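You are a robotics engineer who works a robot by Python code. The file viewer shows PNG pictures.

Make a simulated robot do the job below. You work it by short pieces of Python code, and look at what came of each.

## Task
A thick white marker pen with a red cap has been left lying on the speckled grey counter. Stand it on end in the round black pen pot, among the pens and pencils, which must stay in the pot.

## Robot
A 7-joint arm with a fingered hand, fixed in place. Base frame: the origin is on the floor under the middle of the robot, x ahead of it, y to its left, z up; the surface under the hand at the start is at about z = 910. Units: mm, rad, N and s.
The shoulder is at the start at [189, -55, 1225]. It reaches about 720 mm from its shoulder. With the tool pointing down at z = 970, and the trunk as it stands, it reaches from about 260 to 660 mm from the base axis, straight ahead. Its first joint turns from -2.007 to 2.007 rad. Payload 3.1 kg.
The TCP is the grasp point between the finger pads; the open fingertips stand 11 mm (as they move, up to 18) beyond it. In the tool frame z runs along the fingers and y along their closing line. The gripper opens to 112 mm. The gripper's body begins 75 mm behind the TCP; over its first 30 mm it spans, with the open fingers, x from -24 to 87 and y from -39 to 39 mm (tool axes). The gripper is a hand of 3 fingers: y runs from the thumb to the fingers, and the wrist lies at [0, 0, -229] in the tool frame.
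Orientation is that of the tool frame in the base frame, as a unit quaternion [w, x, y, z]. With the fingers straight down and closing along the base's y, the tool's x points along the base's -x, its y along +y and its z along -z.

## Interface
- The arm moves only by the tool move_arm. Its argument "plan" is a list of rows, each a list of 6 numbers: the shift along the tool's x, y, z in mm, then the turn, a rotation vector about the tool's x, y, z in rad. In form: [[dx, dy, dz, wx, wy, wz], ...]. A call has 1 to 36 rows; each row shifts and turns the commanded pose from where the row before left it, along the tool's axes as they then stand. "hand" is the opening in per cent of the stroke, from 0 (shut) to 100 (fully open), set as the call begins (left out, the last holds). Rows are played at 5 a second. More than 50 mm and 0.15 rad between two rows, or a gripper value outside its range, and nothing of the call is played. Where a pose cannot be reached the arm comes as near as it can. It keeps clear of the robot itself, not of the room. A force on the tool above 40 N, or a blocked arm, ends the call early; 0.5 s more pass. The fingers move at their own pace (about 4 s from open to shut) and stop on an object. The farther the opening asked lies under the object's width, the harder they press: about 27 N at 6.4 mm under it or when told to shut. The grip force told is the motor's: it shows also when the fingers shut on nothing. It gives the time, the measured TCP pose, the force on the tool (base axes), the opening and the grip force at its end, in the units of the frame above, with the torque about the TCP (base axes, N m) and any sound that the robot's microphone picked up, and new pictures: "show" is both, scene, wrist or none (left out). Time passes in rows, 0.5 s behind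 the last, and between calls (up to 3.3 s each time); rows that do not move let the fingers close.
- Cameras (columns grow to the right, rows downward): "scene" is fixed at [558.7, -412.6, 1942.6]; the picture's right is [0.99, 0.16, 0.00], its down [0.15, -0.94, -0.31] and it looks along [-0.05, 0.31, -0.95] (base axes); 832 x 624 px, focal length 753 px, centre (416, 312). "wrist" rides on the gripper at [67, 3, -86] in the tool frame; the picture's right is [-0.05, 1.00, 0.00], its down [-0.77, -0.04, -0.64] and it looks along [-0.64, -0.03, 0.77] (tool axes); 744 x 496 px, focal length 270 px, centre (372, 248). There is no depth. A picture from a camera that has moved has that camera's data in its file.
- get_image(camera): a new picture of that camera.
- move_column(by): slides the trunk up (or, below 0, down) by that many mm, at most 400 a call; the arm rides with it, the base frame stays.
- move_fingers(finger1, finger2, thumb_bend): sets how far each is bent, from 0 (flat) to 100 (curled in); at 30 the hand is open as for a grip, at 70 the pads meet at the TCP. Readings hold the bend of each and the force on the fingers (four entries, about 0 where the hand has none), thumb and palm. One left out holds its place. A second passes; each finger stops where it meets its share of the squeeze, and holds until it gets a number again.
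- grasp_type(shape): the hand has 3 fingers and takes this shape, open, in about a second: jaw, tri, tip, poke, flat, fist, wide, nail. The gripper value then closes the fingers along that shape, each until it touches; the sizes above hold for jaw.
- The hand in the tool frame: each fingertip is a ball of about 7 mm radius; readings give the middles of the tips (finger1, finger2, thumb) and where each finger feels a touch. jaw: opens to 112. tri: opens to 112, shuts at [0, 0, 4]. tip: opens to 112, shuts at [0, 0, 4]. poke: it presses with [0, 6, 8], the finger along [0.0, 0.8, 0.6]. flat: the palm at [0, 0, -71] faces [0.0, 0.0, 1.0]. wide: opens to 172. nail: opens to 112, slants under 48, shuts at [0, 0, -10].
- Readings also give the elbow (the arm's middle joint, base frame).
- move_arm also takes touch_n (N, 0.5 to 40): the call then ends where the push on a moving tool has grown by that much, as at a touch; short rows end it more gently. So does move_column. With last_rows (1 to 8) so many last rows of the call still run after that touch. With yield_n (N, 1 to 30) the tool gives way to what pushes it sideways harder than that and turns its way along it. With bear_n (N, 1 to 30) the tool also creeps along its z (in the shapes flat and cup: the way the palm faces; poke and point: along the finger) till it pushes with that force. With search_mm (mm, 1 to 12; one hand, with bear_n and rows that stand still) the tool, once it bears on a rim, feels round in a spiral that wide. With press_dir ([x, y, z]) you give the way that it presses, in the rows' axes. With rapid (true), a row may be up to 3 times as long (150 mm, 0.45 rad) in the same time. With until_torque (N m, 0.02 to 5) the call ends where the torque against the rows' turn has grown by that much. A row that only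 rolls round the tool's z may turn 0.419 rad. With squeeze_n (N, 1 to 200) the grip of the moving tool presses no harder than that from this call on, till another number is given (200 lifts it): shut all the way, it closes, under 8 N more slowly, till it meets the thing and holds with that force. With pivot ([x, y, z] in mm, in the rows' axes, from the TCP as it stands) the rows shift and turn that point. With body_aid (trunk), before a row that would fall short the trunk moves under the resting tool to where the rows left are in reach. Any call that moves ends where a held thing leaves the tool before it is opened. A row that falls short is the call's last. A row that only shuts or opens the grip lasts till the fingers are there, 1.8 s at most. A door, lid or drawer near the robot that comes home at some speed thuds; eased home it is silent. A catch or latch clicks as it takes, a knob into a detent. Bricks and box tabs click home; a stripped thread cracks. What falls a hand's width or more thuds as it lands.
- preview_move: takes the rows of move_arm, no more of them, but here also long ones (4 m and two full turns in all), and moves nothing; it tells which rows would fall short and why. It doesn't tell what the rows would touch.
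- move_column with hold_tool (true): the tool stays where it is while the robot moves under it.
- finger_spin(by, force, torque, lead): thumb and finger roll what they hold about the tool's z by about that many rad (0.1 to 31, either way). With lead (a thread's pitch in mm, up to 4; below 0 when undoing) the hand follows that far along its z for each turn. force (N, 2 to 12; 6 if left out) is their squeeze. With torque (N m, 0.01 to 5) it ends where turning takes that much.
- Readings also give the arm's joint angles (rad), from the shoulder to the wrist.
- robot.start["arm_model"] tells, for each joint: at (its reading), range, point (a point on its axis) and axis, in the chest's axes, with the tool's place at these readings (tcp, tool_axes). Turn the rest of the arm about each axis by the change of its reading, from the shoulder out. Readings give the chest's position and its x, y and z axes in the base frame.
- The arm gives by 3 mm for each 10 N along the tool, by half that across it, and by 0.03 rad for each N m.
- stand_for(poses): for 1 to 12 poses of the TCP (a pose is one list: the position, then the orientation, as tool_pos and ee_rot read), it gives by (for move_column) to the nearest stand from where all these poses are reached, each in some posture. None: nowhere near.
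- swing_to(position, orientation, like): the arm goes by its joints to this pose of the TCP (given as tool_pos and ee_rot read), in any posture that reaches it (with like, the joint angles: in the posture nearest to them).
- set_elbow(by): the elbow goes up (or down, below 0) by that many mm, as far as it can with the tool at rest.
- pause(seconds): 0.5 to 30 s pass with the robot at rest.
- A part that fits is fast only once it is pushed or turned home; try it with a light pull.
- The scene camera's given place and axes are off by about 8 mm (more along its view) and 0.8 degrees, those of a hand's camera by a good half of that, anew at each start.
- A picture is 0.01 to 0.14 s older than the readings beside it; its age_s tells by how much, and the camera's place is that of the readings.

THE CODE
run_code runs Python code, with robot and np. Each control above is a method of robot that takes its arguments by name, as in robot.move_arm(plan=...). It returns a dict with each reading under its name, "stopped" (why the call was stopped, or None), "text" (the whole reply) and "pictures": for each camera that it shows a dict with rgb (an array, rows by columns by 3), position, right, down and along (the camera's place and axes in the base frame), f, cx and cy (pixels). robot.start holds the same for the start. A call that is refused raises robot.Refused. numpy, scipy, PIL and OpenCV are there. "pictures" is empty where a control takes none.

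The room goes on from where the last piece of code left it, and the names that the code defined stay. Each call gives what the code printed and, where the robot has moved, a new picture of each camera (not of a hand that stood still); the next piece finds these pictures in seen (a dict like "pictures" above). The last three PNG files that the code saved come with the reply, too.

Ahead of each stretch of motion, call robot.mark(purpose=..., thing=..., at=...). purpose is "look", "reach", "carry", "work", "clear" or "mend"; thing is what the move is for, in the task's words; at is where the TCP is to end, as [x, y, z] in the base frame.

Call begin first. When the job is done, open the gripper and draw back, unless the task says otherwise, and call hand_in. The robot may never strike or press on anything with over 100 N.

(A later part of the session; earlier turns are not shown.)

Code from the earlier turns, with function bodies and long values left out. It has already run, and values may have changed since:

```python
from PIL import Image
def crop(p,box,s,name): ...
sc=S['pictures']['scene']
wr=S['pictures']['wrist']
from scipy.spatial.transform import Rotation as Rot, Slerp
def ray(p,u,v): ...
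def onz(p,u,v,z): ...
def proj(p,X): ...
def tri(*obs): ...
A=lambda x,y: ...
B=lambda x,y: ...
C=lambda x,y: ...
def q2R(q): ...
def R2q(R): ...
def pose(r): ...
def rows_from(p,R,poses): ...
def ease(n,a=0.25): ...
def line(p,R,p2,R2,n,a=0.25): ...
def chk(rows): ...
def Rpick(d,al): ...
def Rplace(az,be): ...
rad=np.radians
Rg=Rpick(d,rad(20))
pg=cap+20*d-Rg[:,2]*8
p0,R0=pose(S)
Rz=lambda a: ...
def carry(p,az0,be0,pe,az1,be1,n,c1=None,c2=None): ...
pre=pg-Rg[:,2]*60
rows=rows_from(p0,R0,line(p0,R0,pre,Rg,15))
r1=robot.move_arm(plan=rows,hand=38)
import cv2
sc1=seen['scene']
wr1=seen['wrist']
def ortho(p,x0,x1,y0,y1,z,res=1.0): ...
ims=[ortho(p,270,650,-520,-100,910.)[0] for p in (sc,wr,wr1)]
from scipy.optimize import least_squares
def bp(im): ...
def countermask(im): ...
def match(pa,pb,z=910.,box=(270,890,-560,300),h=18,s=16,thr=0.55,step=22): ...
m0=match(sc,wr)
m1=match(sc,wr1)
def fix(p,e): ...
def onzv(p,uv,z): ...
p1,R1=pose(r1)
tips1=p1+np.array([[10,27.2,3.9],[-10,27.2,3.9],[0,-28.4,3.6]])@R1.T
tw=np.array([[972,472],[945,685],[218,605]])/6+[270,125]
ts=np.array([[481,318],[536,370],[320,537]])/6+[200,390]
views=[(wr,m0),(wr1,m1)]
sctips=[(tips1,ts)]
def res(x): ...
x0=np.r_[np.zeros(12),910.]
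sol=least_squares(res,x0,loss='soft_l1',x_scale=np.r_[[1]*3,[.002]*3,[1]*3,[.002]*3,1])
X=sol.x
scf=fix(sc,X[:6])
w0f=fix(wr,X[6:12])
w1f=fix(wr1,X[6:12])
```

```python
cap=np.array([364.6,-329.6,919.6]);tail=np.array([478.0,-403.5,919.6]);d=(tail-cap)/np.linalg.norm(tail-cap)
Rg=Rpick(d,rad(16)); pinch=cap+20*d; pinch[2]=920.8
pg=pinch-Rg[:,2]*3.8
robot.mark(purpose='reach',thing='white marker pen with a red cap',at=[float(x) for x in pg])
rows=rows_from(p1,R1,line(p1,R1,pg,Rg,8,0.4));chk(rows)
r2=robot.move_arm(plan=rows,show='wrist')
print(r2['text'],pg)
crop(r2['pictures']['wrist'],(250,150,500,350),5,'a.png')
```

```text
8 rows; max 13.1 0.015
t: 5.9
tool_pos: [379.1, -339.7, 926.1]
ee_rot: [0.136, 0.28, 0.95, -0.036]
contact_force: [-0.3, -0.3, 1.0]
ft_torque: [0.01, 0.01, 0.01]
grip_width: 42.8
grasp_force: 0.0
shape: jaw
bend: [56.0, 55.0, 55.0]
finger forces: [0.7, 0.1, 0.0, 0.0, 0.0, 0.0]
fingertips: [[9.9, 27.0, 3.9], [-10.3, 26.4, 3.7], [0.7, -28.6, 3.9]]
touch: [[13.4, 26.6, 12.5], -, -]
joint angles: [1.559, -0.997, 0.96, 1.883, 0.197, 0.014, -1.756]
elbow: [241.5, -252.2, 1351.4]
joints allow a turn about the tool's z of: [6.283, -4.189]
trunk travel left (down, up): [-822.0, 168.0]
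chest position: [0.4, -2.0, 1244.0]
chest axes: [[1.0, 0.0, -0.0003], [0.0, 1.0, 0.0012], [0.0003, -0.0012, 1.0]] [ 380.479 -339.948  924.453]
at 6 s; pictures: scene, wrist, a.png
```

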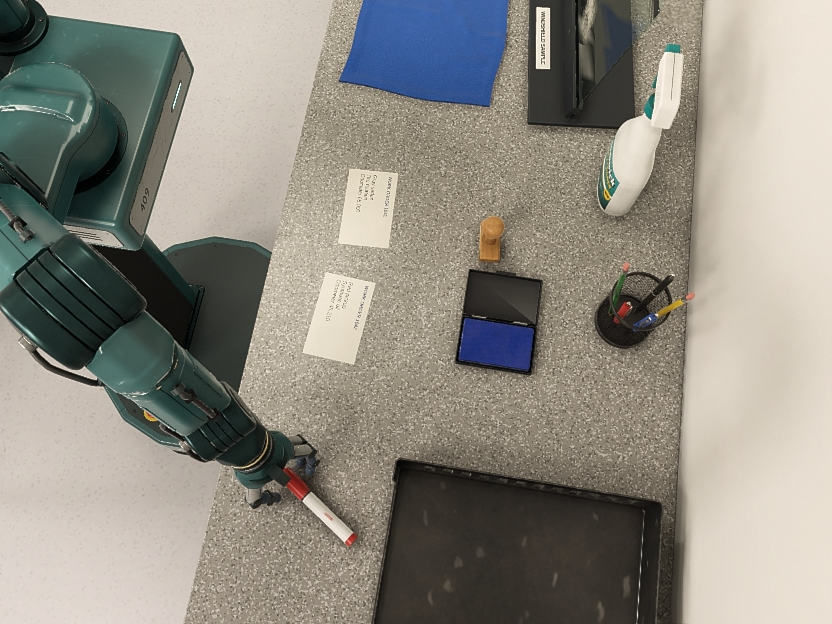

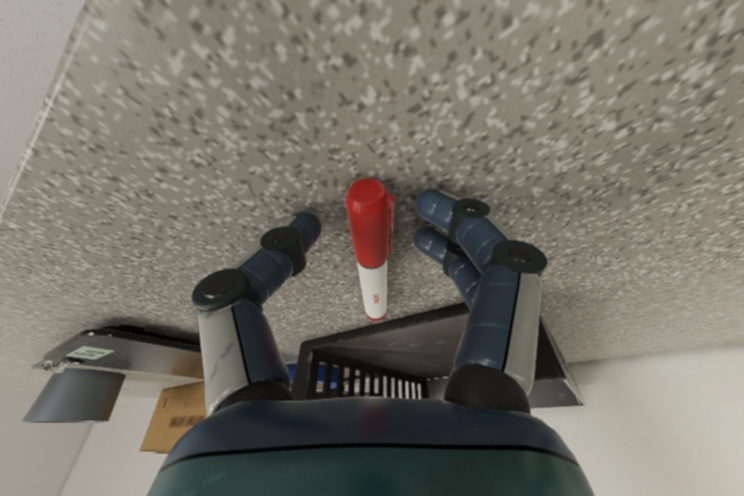

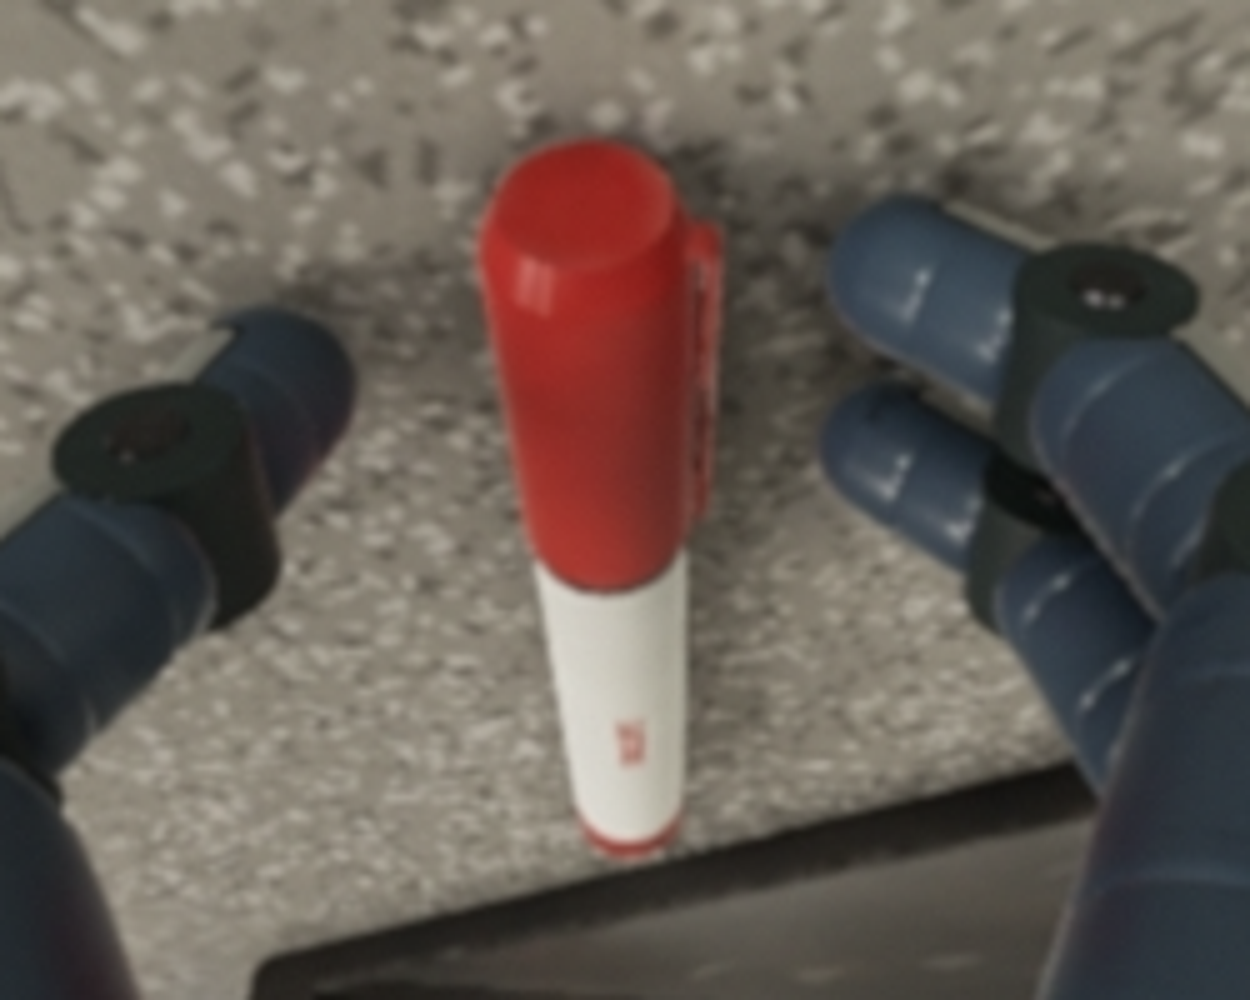

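```python
r3=robot.move_arm(plan=[[0]*6],hand=0,squeeze_n=14,show='wrist')
print(r3['text'])
crop(r3['pictures']['wrist'],(250,150,500,350),5,'a.png')
```

```text
t: 7.8
tool_pos: [378.7, -340.1, 926.6]
ee_rot: [0.134, 0.28, 0.95, -0.039]
contact_force: [0.0, 0.0, 2.4]
mean force: [0.27, 0.42, 1.71]
ft_torque: [0.0, -0.04, 0.03]
grip_width: 14.3
grasp_force: 14.2
shape: jaw
bend: [64.0, 65.0, 65.0]
finger forces: [6.2, 7.8, 0.1, 0.0, 12.8, 0.1]
fingertips: [[10.2, 15.5, 3.5], [-9.8, 12.4, 5.0], [-0.7, -13.5, 2.8]]
touch: [[9.7, 10.2, 3.1], [-8.6, 9.0, 6.2], [-0.2, -10.0, 5.3]]
joint angles: [1.511, -0.937, 0.949, 1.909, 0.185, 0.005, -1.756]
elbow: [244.6, -252.5, 1355.0]
joints allow a turn about the tool's z of: [6.283, -4.189]
trunk travel left (down, up): [-822.0, 168.0]
chest position: [0.5, -1.8, 1244.0]
chest axes: [[1.0, -0.0001, -0.0003], [0.0001, 1.0, 0.0011], [0.0003, -0.0011, 1.0]]
at 8 s; pictures: scene, wrist, a.png
```

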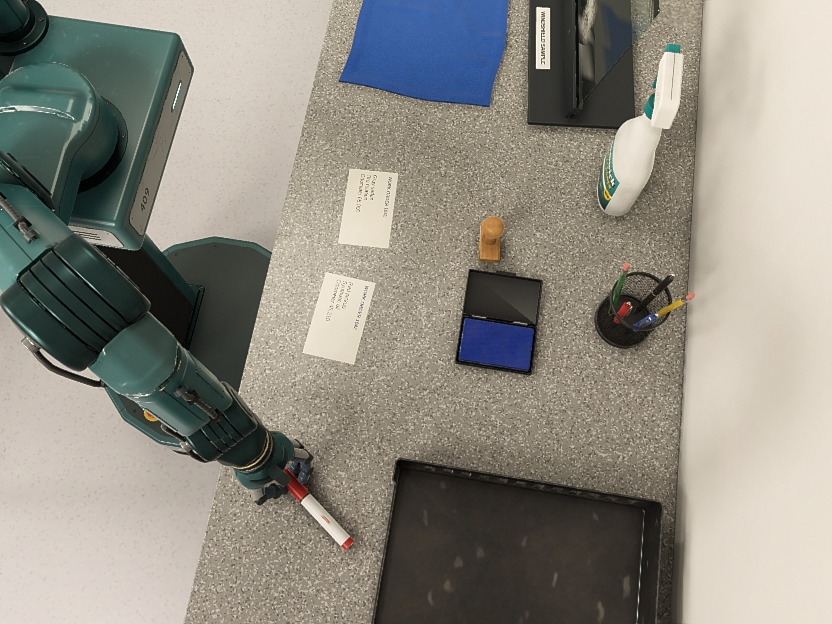

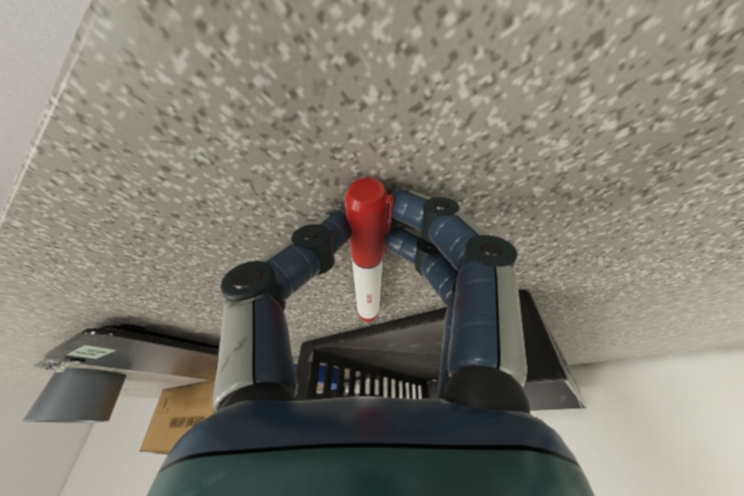

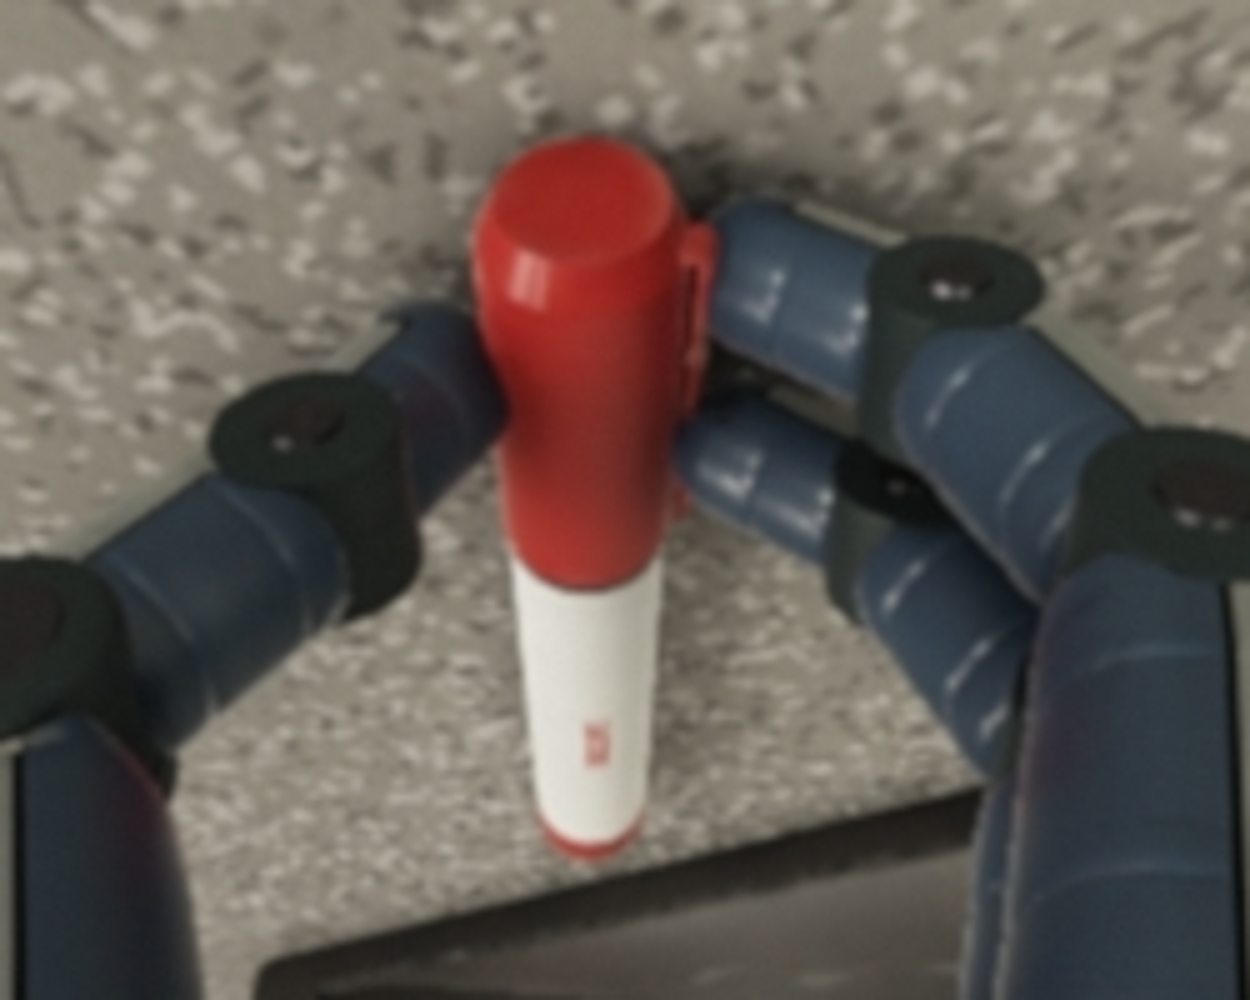

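```python
wr2=r2['pictures']['wrist'];wr3=r3['pictures']['wrist']
m2=match(scf,fix(wr2,X[6:12]));print(len(m2),m2[::5,4:])
A=lambda x,y:(scf,580+x/7,240+y/7)
C=lambda x,y:(w0f,330+x/8,250+y/8)
for n,a,c in [('green top',(325,175),(410,610)),('green tip',(207,522),(370,145)),('yellow top',(795,385),(307,808)),('black top',(650,247),(445,655)),('blue top',(540,525),(215,615)),('red top',(342,447),(248,515)),('rim c',(428,430),(355,435)),('base c',(300,570),(355,195))]:
    print(n,*tri(A(*a),C(*c)))
avg=np.mean([sc['rgb'],sc1['rgb'],seen['scene']['rgb']],0)
g=(255*(avg/255)**0.55).astype(np.uint8)
crop({'rgb':g},(580,240,710,370),7,'a.png')
crop({'rgb':(255*(wr['rgb']/255)**0.55).astype(np.uint8)},(330,250,420,360),8,'b.png')
p3,R3=pose(r3);w3f=fix(wr3,X[6:12])
def totool(w,p,R):
    q=dict(w);q.update(position=R.T@(w['position']-p),right=R.T@w['right'],down=R.T@w['down'],along=R.T@w['along']);return q
wt=totool(w3f,p3,R3);print(wt['position'])
def onx(u,v,x):
    o,dd=ray(wt,u,v);return o+dd*(x-o[0])/dd[0]
print('f1 dip',onx(441,206,18),'pip',onx(491,248,19),'base',onx(482,385,18))
print('th dip',onx(311,234,9),'pip',onx(246,277,10),'base',onx(257,396,9))
print('marker',onz(w3f,250+583/5,150+200/5,919.6),onz(w3f,250+592/5,150+815/5,919.6))
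crop(seen['scene'],(240,430,380,570),7,'c.png')
```

```text
72 [[ 678.    -174.      -3.749    0.724    0.65 ]
 [ 590.    -196.      -3.903    0.397    0.801]
 [ 700.    -196.      -3.869    0.818    0.706]
 [ 524.    -218.      -3.604    0.343    0.932]
 [ 634.    -218.      -4.196    0.71     0.769]
 [ 744.    -218.      -5.007    0.869    0.591]
 [ 480.    -240.      -3.409    0.422    0.917]
 [ 590.    -240.      -4.103    0.687    0.811]
 [ 700.    -240.      -5.306    1.267    0.576]
 [ 414.    -262.      -3.076    0.488    0.948]
 [ 304.    -372.      -2.026    1.523    0.788]
 [ 326.    -416.      -2.19     2.282    0.962]
 [ 458.    -438.      -3.783    2.835    0.871]
 [ 480.    -460.      -3.995    3.156    0.826]
 [ 326.    -504.      -2.177    3.969    0.953]]
green top [ 765.727  -24.915 1083.093] [0.1, 0.1]
green tip [786.261 -32.976 914.396] [0.6, 0.6]
yellow top [ 850.066  -51.706 1082.849] [0.7, 0.7]
black top [ 832.676  -16.38  1051.821] [0.7, 0.7]
blue top [ 816.471  -73.096 1049.951] [1.2, 1.2]
red top [ 780.941  -62.532 1046.215] [1.1, 1.1]
rim c [ 808.15   -38.47  1000.949] [0.3, 0.3]
base c [806.931 -38.923 913.206] [0.4, 0.4]
[ 68.657   6.362 -95.962]
f1 dip [ 18.     28.246 -13.081] pip [ 19.     37.224 -37.951] base [ 18.     23.757 -74.456]
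th dip [  9.    -19.509 -14.851] pip [ 10.    -35.615 -37.514] base [  9.    -20.854 -72.131]
marker [ 366.08  -330.084  919.6  ] [ 476.84  -409.654  919.6  ]
at 8 s; pictures: a.png, b.png, c.png
```

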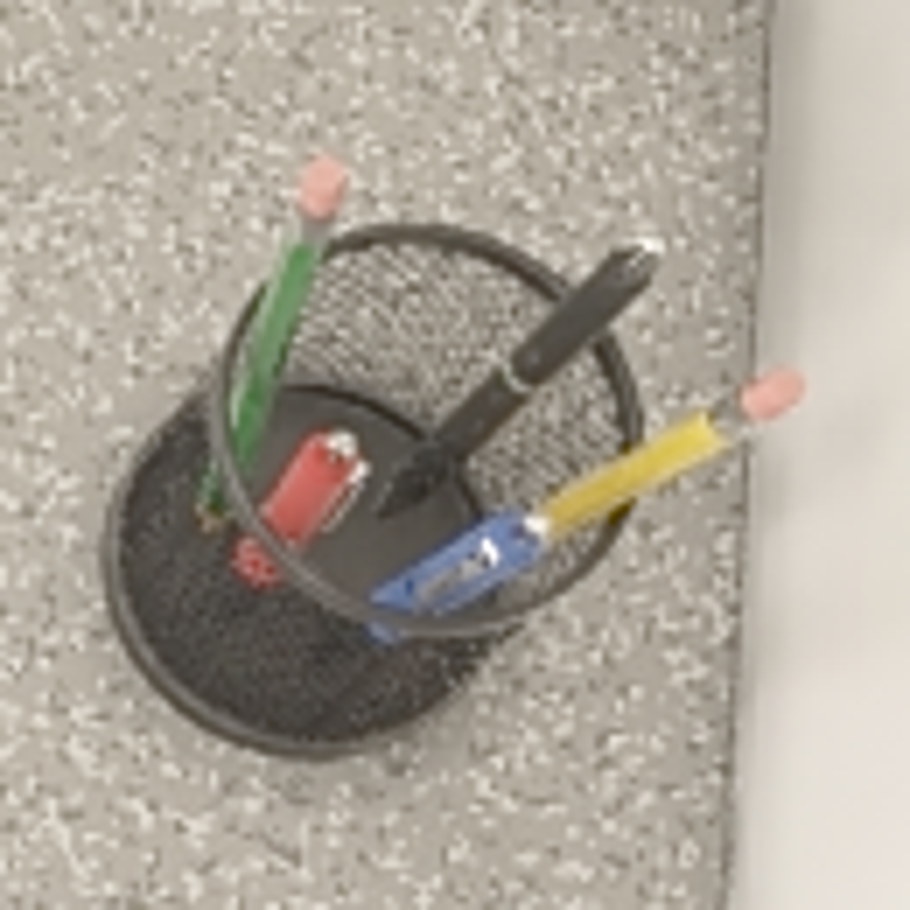

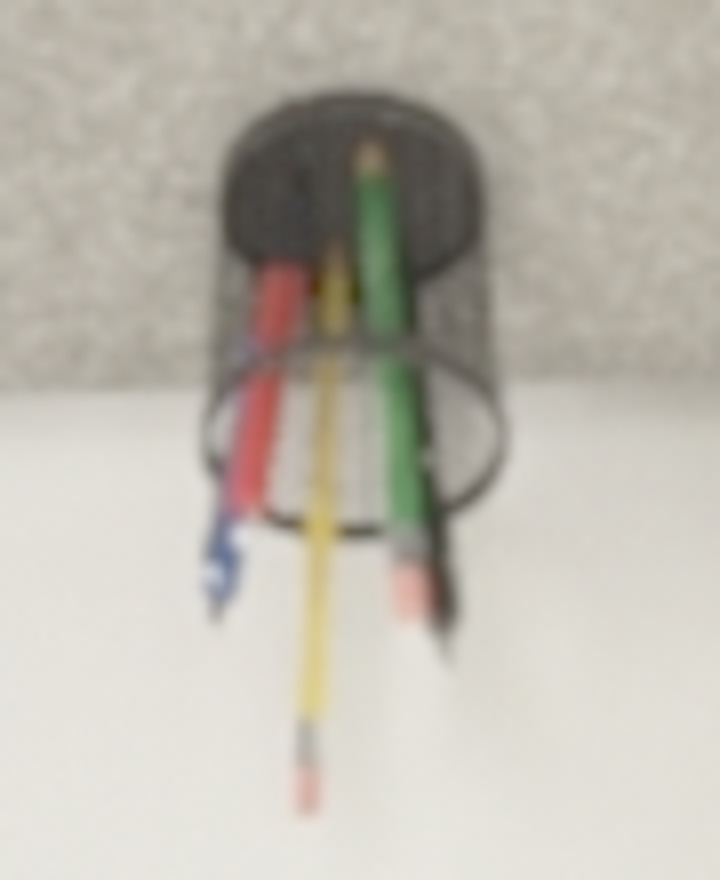

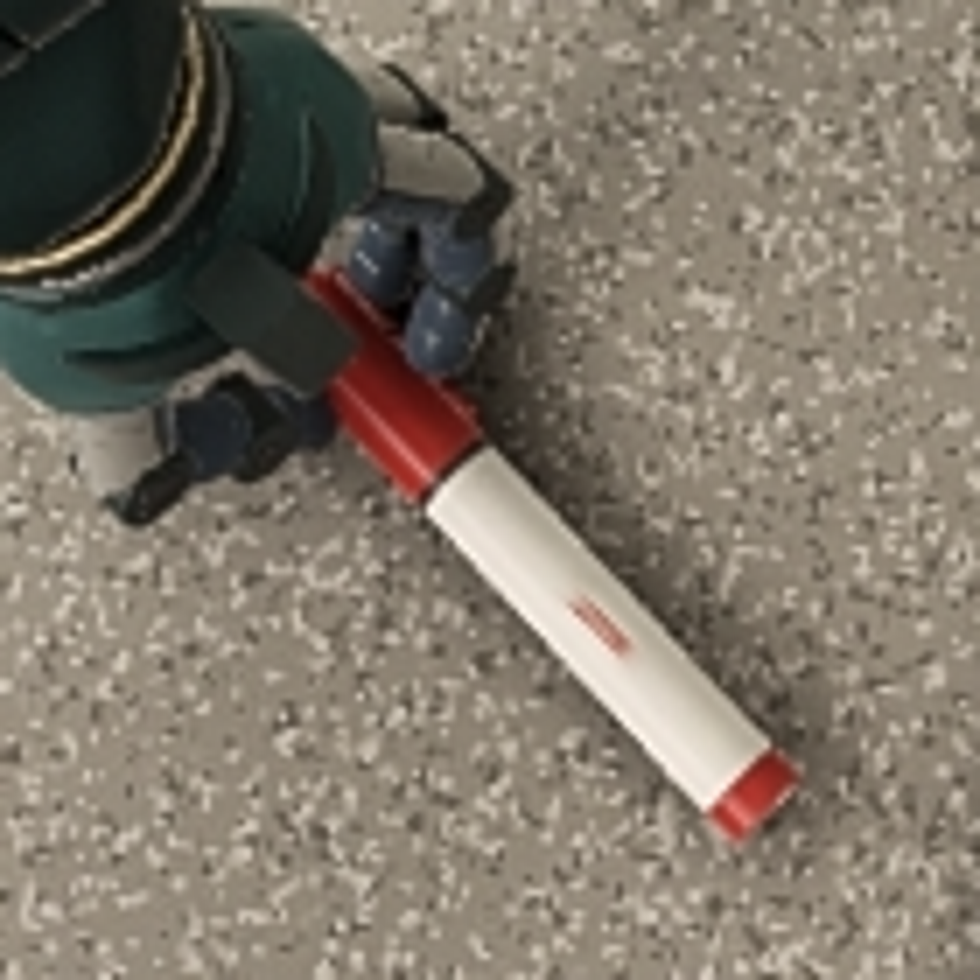

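```python
views=[(wr,m0[::3]),(wr1,m1),(wr2,m2[m2[:,4]<560])]
def solve():
    n=len(views)
    def res(x):
        s=fix(sc,x[:6]);o=[x[:3]/[6,6,10],x[3:6]/0.012,x[6:9]/[3,3,6],x[9:12]/0.007,[(x[12]-910.2)/1]]
        for i,(w,m) in enumerate(views):
            e=x[13+6*i:19+6*i];o+=[e[:3]/0.4,e[3:]/0.002]
            o.append(((onzv(s,m[:,:2],x[12])-onzv(fix(w,x[6:12]+e),m[:,2:4],x[12]))[:,:2]/1.5).ravel())
        o.append(((proj(fix(wr1,x[6:12]),tips1)-tw)/2.5).ravel())
        for T,u in sctips:o.append(((proj(s,T)-u)/1.).ravel())
        return np.concatenate(o)
    sc6=[1]*3+[.002]*3
    sol=least_squares(res,np.r_[np.zeros(12),910.,np.zeros(6*n)],x_scale=np.r_[sc6,sc6,1,sc6*n]);print(sol.x[:13],sol.x[13:].reshape(-1,6),np.abs(sol.fun).max(),sol.fun[-12:],sep='\n');return sol.x
X=solve()
scf=fix(sc,X[:6]);w0f=fix(wr,X[6:12]+X[13:19]);w3f=fix(wr3,X[6:12])
P={}
for n,a,c in [('green',(325,175),(410,610)),('green tip',(207,522),(370,145)),('yellow',(795,385),(307,808)),('black',(650,247),(445,655)),('blue',(540,525),(215,615)),('red',(342,447),(248,525)),('rim',(428,430),(355,435)),('base',(300,570),(355,195))]:
    P[n],e=tri(A(*a),C(*c));print(n,P[n],e)
print('black tip',onz(*A(378,517),914))
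for z in (1000,1005):print([onz(*A(*q),z) for q in [(218,400),(636,440),(410,232),(450,628)]])
mc=onz(w3f,250+583/5,150+200/5,919.6);mt=tri((w3f,250+592/5,150+815/5),(scf,240+770/7,430+810/7));print(mc,mt)
mcT=R3.T@(mc-p3);mtT=R3.T@(mt[0]-p3);print(mcT,mtT,np.linalg.norm(mcT-mtT))
wt=totool(w3f,p3,R3);print(wt['position'])
print('f1 dip',onx(441,206,18),'pip',onx(491,248,19),'base',onx(482,385,18))
print('th dip',onx(311,234,9),'pip',onx(246,277,10),'base',onx(257,396,9))
```

```text
[  3.012  -6.5   -11.504   0.      0.     -0.006   2.612   5.094  -8.621
  -0.008   0.001  -0.005 910.285]
[[-0.254  0.137 -0.11  -0.    -0.001 -0.001]
 [ 0.218  0.257  0.488 -0.001  0.    -0.   ]
 [-0.079 -0.547 -0.464  0.002  0.     0.   ]]
1.698051351944313
[-0.013  0.316  0.12   0.594  1.055  0.855 -0.148 -0.216  0.055  0.246
  0.064  0.225]
green [ 765.209  -24.926 1083.111] [0.1, 0.1]
green tip [786.102 -32.735 914.465] [0.6, 0.6]
yellow [ 849.556  -51.547 1082.85 ] [0.6, 0.6]
black [ 832.194  -16.241 1051.868] [0.6, 0.6]
blue [ 816.059  -72.942 1049.963] [1.0, 1.0]
red [ 780.193  -62.851 1048.93 ] [0.3, 0.3]
rim [ 807.808  -38.298 1001.003] [0.3, 0.3]
base [806.777 -38.641 913.268] [0.3, 0.3]
black tip [821.524 -25.025 914.   ]
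[array([ 767.931,  -38.165, 1000.   ]), array([ 847.688,  -33.133, 1000.   ]), array([ 801.827,    2.472, 1000.   ]), array([ 815.146,  -76.663, 1000.   ])]
[array([ 766.849,  -40.108, 1005.   ]), array([ 846.189,  -35.103, 1005.   ]), array([ 800.568,    0.316, 1005.   ]), array([ 813.818,  -78.405, 1005.   ])]
[ 365.669 -329.903  919.6  ] (array([ 475.677, -408.828,  919.563]), [0.2, 0.2])
[17.771  1.495  2.175] [-112.182   -5.167   39.573] 135.3916414419288
[ 68.682   5.986 -95.317]
f1 dip [ 18.     28.137 -12.369] pip [ 19.     37.089 -37.269] base [ 18.     23.525 -73.818]
th dip [  9.    -19.627 -14.178] pip [ 10.    -35.752 -36.833] base [  9.    -21.076 -71.441]
at 8 s; pictures: none, as the robot has not moved
```

```python
from scipy.optimize import minimize
pc=np.array([807.2,-38.5]);zf=913.5
def mkpens():
    pens=[]
    for n,r in [('green',4),('yellow',4),('black',5.5),('blue',5.5),('red',5.5)]:
        u=P[n][:2]-pc;u/=np.linalg.norm(u);pens.append((P.get(n+' tip',np.r_[pc+20.5*u,zf]),P[n],r,n))
    return pens
pens=mkpens()
def seg(a,b,ra,rb,n):
    t=np.linspace(0,1,n)[:,None];return np.c_[np.array(a)*(1-t)+np.array(b)*t,ra*(1-t)+rb*t]
def handpts(op):
    H=[]
    for x,s in[(10,1),(-10,1),(0,-1)]:
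        J=[(x,s*24,-75),(x,s*(37+0.35*op),-36),(x,s*(26+0.8*op),-11),(x,s*(14+op),4.5)];r=[10.5,10,8.5,7.5]
        for i in range(3):H.append(seg(J[i],J[i+1],r[i],r[i+1],7))
    for x in(-14,0,14):H.append(seg((x,-29,-81),(x,29,-81),10,10,9))
    H.append(seg((20,0,-115),(72,3,-98),10,18,7))
    return np.vstack(H)
def dists(Q,rr):
    o=[]
    for a,b,r,n in pens:
        t=np.clip((Q-a)@(b-a)/((b-a)@(b-a)),0,1);o.append((np.linalg.norm(Q-a-t[:,None]*(b-a),axis=1)-r-rr).min())
    rho=np.linalg.norm(Q[:,:2]-pc,axis=1);o.append((np.hypot(rho-40,np.maximum(Q[:,2]-1002,0))-2-rr).min())
    return np.array(o)
def place(v,az):
    # v: marker bottom xy, marker top xy (rel. pot centre)
    L=np.linalg.norm(mcT-mtT);b=np.r_[pc+v[:2],zf];h=v[2:4]-v[:2];a=np.r_[h,np.sqrt(L*L-h@h)]/L
    R=Rplace(az,rad(16));m=R@(mcT-mtT)/L;w=np.cross(m,a);R=Rot.from_rotvec(w/np.linalg.norm(w)*np.arcsin(np.linalg.norm(w))).as_matrix()@R
    return b-R@mtT,R,a
H0,H1=handpts(0),handpts(6)
def clear(v,az):
    p,R,a=place(v,az);M=seg(mtT,mcT,9,9.3,10)
    up=np.arange(0,70,6.)
    f=lambda H,dirn:dists(np.vstack([p+H[:,:3]@R.T+dirn*u for u in up]),np.tile(H[:,3],len(up)))
    return f(M,a),f(H0,a),f(H1,a)
for az in range(-30,45,7):
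    best=None
    for v0 in ([0,0,0,0],[-3,10,-3,15],[-2,3,-10,0]):
        s=minimize(lambda v:np.log(np.exp(-np.concatenate(clear(v,rad(az)))/1.).sum()),np.array(v0,float),method='Nelder-Mead',options=dict(initial_simplex=np.array(v0)+np.vstack([np.zeros(4),4*np.eye(4)]),xatol=.2,fatol=.02))
        if best is None or s.fun<best.fun:best=s
    c=clear(best.x,rad(az));print(az,best.x.round(1),[x.min().round(1) for x in c],c[2].round(0))
```

```text
-30 [ -2.3   1.8 -14.7   8.5] [np.float64(5.8), np.float64(2.1), np.float64(2.1)] [ 6. 43. 16. 28.  2. 11.]
-23 [-2.9  3.8 -9.8 12.1] [np.float64(5.4), np.float64(2.4), np.float64(2.3)] [ 7. 42. 15. 25.  2. 14.]
-16 [-3.5  9.5 -5.5 16.5] [np.float64(4.8), np.float64(2.4), np.float64(2.4)] [ 6. 36. 17. 24.  2. 16.]
-9 [-5.4 15.7 -5.7 20.1] [np.float64(5.6), np.float64(2.1), np.float64(2.2)] [ 6. 35. 21. 26.  2. 17.]
-2 [-6.7 17.3 -6.9 23.9] [np.float64(5.4), np.float64(2.2), np.float64(2.2)] [ 6. 35. 23. 27.  2. 18.]
5 [-6.7 15.5 -9.1 28.1] [np.float64(3.6), np.float64(2.2), np.float64(2.0)] [ 6. 37. 21. 28.  2. 17.]
12 [ -7.2  15.7 -12.7  30.6] [np.float64(1.0), np.float64(1.9), np.float64(0.8)] [ 6. 39. 21. 29.  1. 18.]
19 [-3.4 -2.2  1.2  4.3] [np.float64(2.0), np.float64(-1.1), np.float64(-0.8)] [ 3. 18. 19. -1.  2. 17.]
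26 [-5.   1.1  1.2 10.3] [np.float64(3.5), np.float64(-0.3), np.float64(-0.2)] [ 4. 16. 19. -0.  3. 20.]
33 [-4.6  5.  -0.6 16.2] [np.float64(3.5), np.float64(0.2), np.float64(0.2)] [ 6. 18. 13.  0.  2. 18.]
40 [-4.9  7.2 -5.2 18.8] [np.float64(3.3), np.float64(0.8), np.float64(0.9)] [ 6. 20. 12.  1.  3. 17.]
at 8 s; pictures: none, as the robot has not moved
```

```python
H1=handpts(4.5)
rng=np.random.default_rng(0)
for az in (-30,-18,-6,10,22):
    outs=[]
    for k in range(7):
        v0=np.r_[rng.uniform(-6,6,2),rng.uniform(-20,20,2)]
        s=minimize(lambda v:np.log(np.exp(-np.concatenate(clear(v,rad(az)))/1.).sum()),v0,method='Nelder-Mead',options=dict(initial_simplex=v0+np.vstack([np.zeros(4),5*np.eye(4)]),xatol=.3,fatol=.03))
        outs.append(s)
    best=min(outs,key=lambda s:s.fun);c=clear(best.x,rad(az));print(az,best.x.round(1),[x.round(0) for x in c])
azP=rad(-18);vP=np.array([-3.,7,-6.5,14.5])
pP,RP,aP=place(vP,azP);print(pP,RP,aP,clear(vP,azP))
hov=pP+aP*182
def decomp(R):
    z=R[:,2];az=np.arctan2(z[1],z[0]);be=-np.arcsin(z[2]);M=Rplace(az,be).T@R;return np.array([az,be,np.arctan2(M[1,0],M[0,0])])
e0,e1=decomp(R3),decomp(RP)
if e0[2]>0:e0[2]-=2*np.pi
print(e0,e1)
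def carry(p,pe,n):
    c1=p+np.array([0,0,210.]);c2=pe+np.array([-190,-130,35.]);out=[]
    for s in ease(n,0.22):
        Q=(1-s)**3*p+3*s*(1-s)**2*c1+3*s*s*(1-s)*c2+s**3*pe
        u=np.clip((s-0.05)/0.9,0,1);u=0.6*u+0.4*u*u*(3-2*u);e=e0+(e1-e0)*u
        out.append((Q,Rplace(e[0],e[1])@Rz(e[2])))
    return out
ps=carry(p3,hov,36);rowsC=rows_from(p3,R3,ps);chk(rowsC)
for Q,R in ps[::2]:print(Q.round(0),(Q+R@mtT).round(0),(Q-229*R[:,2]).round(0),dists(Q+seg(mtT,mcT,9,9,10)[:,:3]@R.T,9).min().round(0))
print(robot.preview_move(plan=rowsC)['text'])
print(robot.preview_move(plan=rows_from(p3,R3,ps[1::2]+line(hov,RP,pP,RP,8)))['text'])
```

```text
-30 [ -1.9   1.7 -12.7   8.2] [array([ 7., 10.,  6.,  8.,  6., 18.]), array([ 3., 40., 17., 27.,  6., 12.]), array([ 6., 41., 15., 26.,  3., 12.])]
-18 [ -3.    4.6 -19.1  11. ] [array([ 5., 12.,  6., 11.,  8., 12.]), array([ 3., 48., 25., 31.,  6., 11.]), array([ 6., 48., 25., 29.,  3., 11.])]
-6 [-6.2 17.3 -5.8 21. ] [array([ 6., 22.,  7., 24., 18.,  8.]), array([ 3., 36., 21., 30.,  6., 17.]), array([ 6., 35., 22., 27.,  3., 17.])]
10 [ -6.2  15.5 -11.7  29.5] [array([ 5., 21.,  7., 23., 16.,  2.]), array([ 2., 41., 21., 32.,  4., 17.]), array([ 5., 39., 21., 29.,  2., 17.])]
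22 [  2.7  -3.   26.9 -21.9] [array([12.,  1.,  6.,  1.,  6.,  4.]), array([ 4.,  5., 16.,  0.,  1.,  6.]), array([ 3.,  7., 13.,  4.,  2.,  6.])]
[ 794.683  -22.104 1031.816] [[ 0.253 -0.311  0.916]
 [ 0.013 -0.946 -0.325]
 [ 0.967  0.094 -0.235]] [-0.026  0.055  0.998] (array([ 5.166, 13.082,  4.974, 13.551,  9.564, 15.715]), array([ 2.999, 36.89 , 15.378, 26.869,  5.639, 15.475]), array([ 5.998, 37.358, 15.472, 23.986,  2.446, 15.431]))
[-0.57   1.291 -3.138] [-0.341  0.237 -0.097]
36 rows; max 26.0 0.146
[ 379. -340.  928.] [ 476. -409.  921.] [ 325. -306. 1148.] 446.0
[ 379. -340.  939.] [ 476. -409.  932.] [ 326. -306. 1159.] 446.0
[ 381. -338.  961.] [ 477. -408.  955.] [ 327. -304. 1181.] 445.0
[ 386. -333.  992.] [ 475. -413.  990.] [ 324. -294. 1209.] 450.0
[ 399. -322. 1030.] [ 472. -416. 1033.] [ 323. -277. 1241.] 445.0
[ 416. -307. 1065.] [ 470. -413. 1072.] [ 326. -254. 1269.] 419.0
[ 439. -287. 1097.] [ 470. -402. 1103.] [ 332. -228. 1291.] 388.0
[ 466. -264. 1126.] [ 472. -383. 1123.] [ 342. -199. 1307.] 354.0
[ 497. -239. 1151.] [ 481. -355. 1133.] [ 356. -168. 1317.] 319.0
[ 530. -211. 1172.] [ 500. -319. 1134.] [ 374. -136. 1322.] 283.0
[ 567. -181. 1190.] [ 530. -276. 1129.] [ 396. -104. 1322.] 247.0
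[ 605. -150. 1203.] [ 570. -228. 1121.] [ 422.  -72. 1317.] 215.0
[ 645. -118. 1213.] [ 619. -177. 1113.] [ 452.  -41. 1309.] 181.0
[ 686.  -87. 1218.] [ 672. -127. 1107.] [ 485.  -10. 1297.] 124.0
[ 726.  -57. 1220.] [ 726.  -79. 1103.] [ 520.   19. 1284.] 57.0
[ 758.  -35. 1218.] [ 766.  -45. 1100.] [ 548.   40. 1273.] 13.0
[ 778.  -20. 1215.] [ 788.  -29. 1097.] [ 569.   54. 1269.] 14.0
[ 789.  -13. 1214.] [ 798.  -22. 1095.] [ 579.   62. 1268.] 22.0
every row is in reach
fingertips at the last pose, as now bent (base frame): [[793.0, -29.0, 1223.0], [789.0, -28.0, 1203.0], [798.0, -1.0, 1210.0]]
every row is in reach
fingertips at the last pose, as now bent (base frame): [[797.0, -39.0, 1041.0], [794.0, -38.0, 1021.0], [803.0, -11.0, 1029.0]]
at 8 s; pictures: scene, wrist
```

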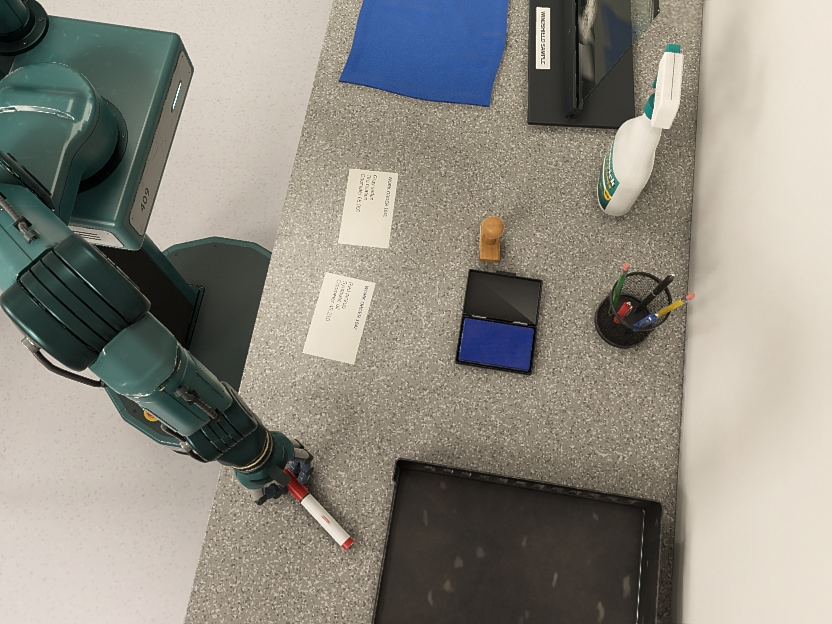

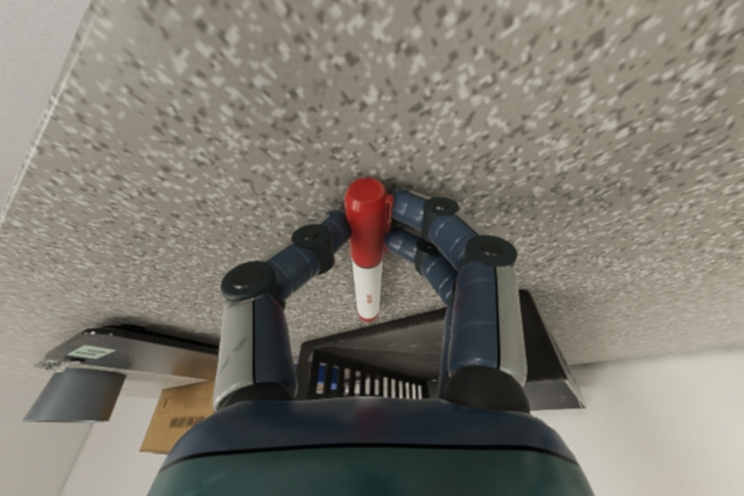

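```python
robot.mark(purpose='carry',thing='white marker pen with a red cap',at=[float(x) for x in pP])
rows=rows_from(p3,R3,line(p3,R3,p3+np.array([0,0,55.]),R3,5,0.45));chk(rows)
r4=robot.move_arm(plan=rows,show='wrist')
print(r4['text'])
crop(r4['pictures']['wrist'],(250,150,500,350),5,'a.png')
```

```text
5 rows; max 19.8 0.0
t: 9.3
tool_pos: [379.4, -340.6, 979.0]
ee_rot: [0.133, 0.28, 0.95, -0.039]
contact_force: [0.4, 0.1, -0.2]
ft_torque: [0.04, -0.06, 0.02]
grip_width: 14.6
grasp_force: 14.1
shape: jaw
bend: [66.0, 66.0, 65.0]
finger forces: [5.0, 7.8, 0.1, 0.1, 12.5, 0.1]
fingertips: [[10.1, 13.3, 3.6], [-10.0, 12.7, 3.5], [-0.7, -13.5, 2.8]]
touch: [[8.6, 10.4, 0.8], [-9.1, 9.6, 6.1], [1.0, -9.7, 4.3]]
joint angles: [1.393, -0.784, 0.723, 2.049, 0.11, 0.094, -1.714]
elbow: [230.6, -241.5, 1399.6]
joints allow a turn about the tool's z of: [6.283, -1.571]
trunk travel left (down, up): [-822.0, 168.0]
chest position: [0.7, -1.9, 1244.0]
chest axes: [[1.0, 0.0, -0.0005], [0.0, 1.0, 0.0012], [0.0005, -0.0012, 1.0]]
at 9 s; pictures: scene, wrist, a.png
```

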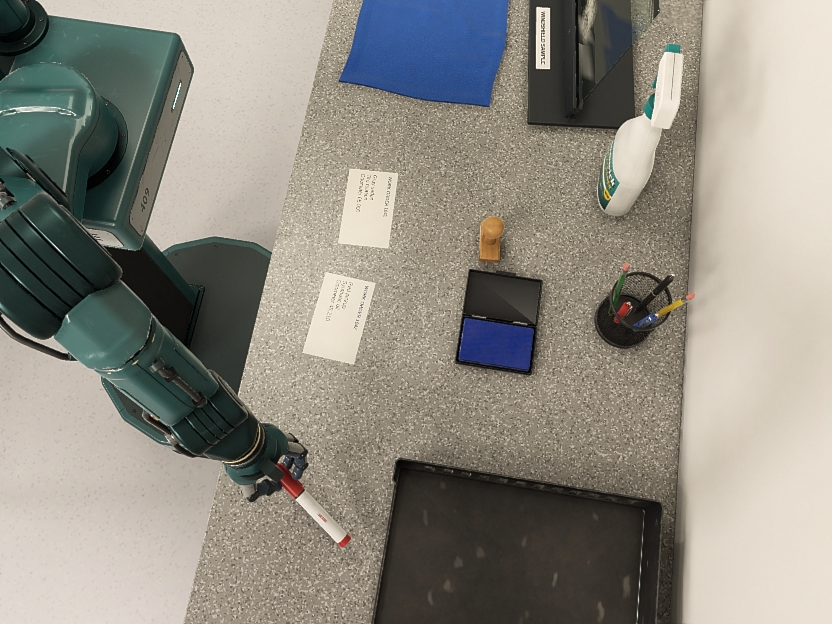

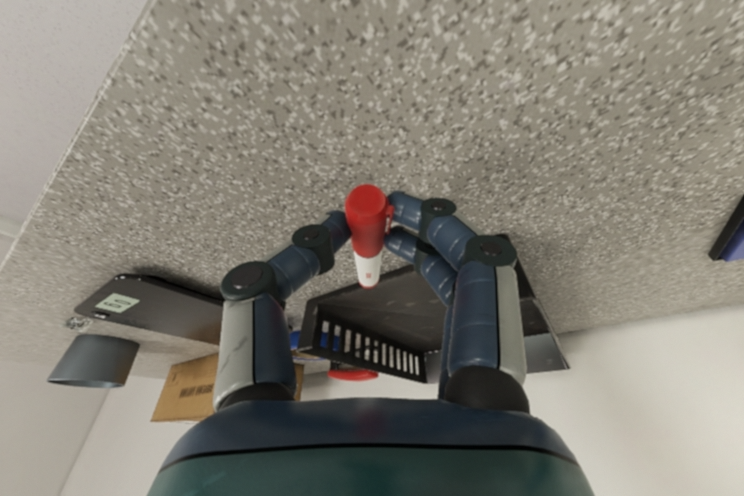

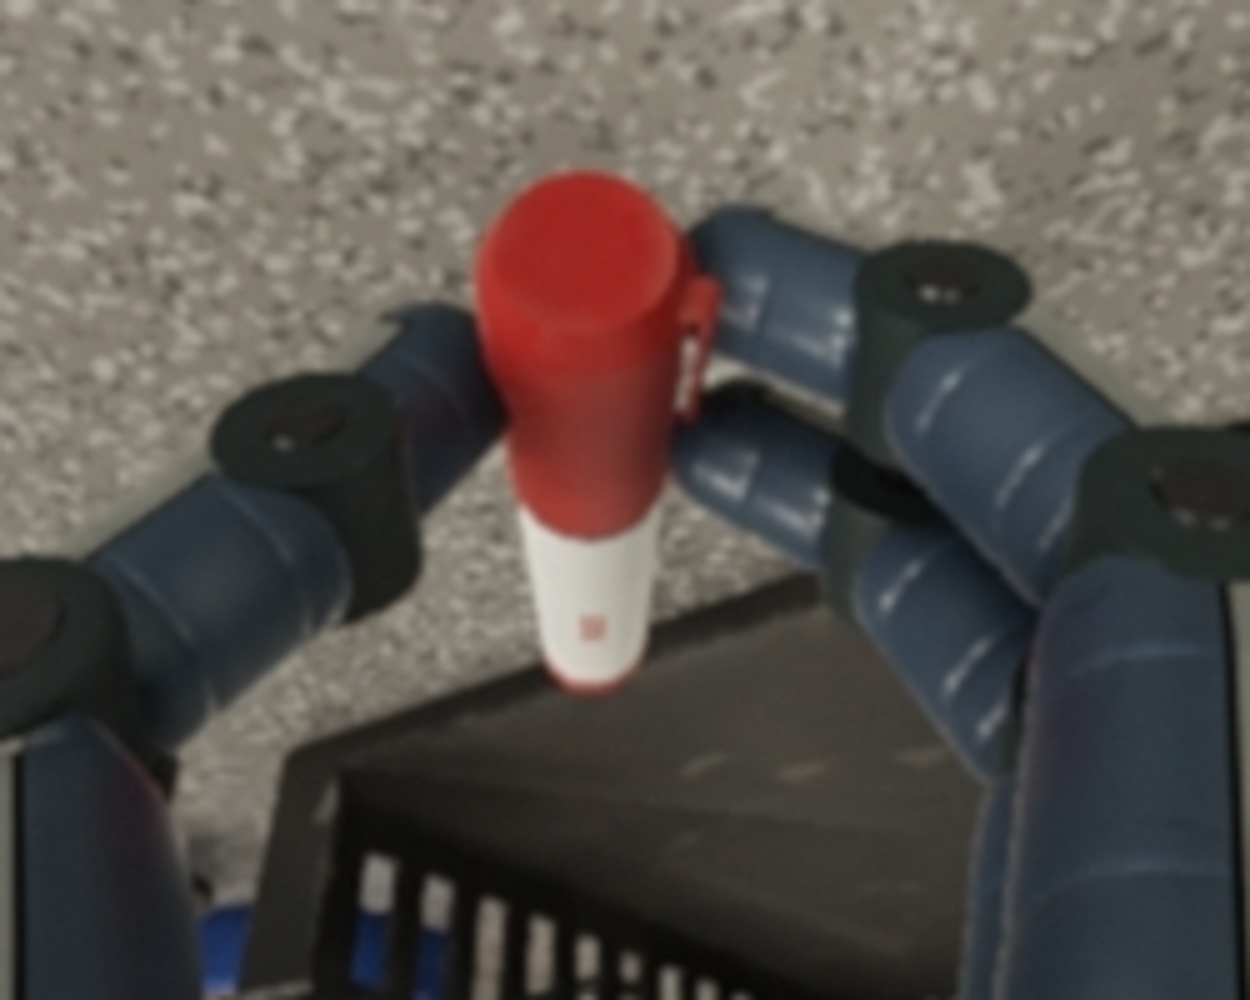

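```python
def tailrow(p):
    a=p['rgb'][200:335,364:373].astype(float).mean(1);red=a[:,0]-a[:,1]
    w=np.where((a[:,1]>175)&(red<25))[0];return 200+w.min(),200+w.max()
print(tailrow(r3['pictures']['wrist']),tailrow(r4['pictures']['wrist']),tailrow(seen['wrist']))
ims=[r4['pictures']['wrist']['rgb'],seen['wrist']['rgb']]
for i in range(3):
    g=robot.get_image(camera='wrist');print(g.get('t'),tailrow(g['pictures']['wrist']))
ims.append(g['pictures']['wrist']['rgb']);print(g['text'])
Image.fromarray(np.hstack([i[170:310,325:425] for i in ims])).resize((1500,700),Image.BICUBIC).save('a.png')
crop(seen['scene'],(240,430,380,570),7,'c.png')
```

```text
(np.int64(269), np.int64(317)) (np.int64(259), np.int64(285)) (np.int64(259), np.int64(285))
None (np.int64(259), np.int64(284))
None (np.int64(259), np.int64(285))
None (np.int64(259), np.int64(285))
taken
at 9 s; pictures: a.png, c.png
```

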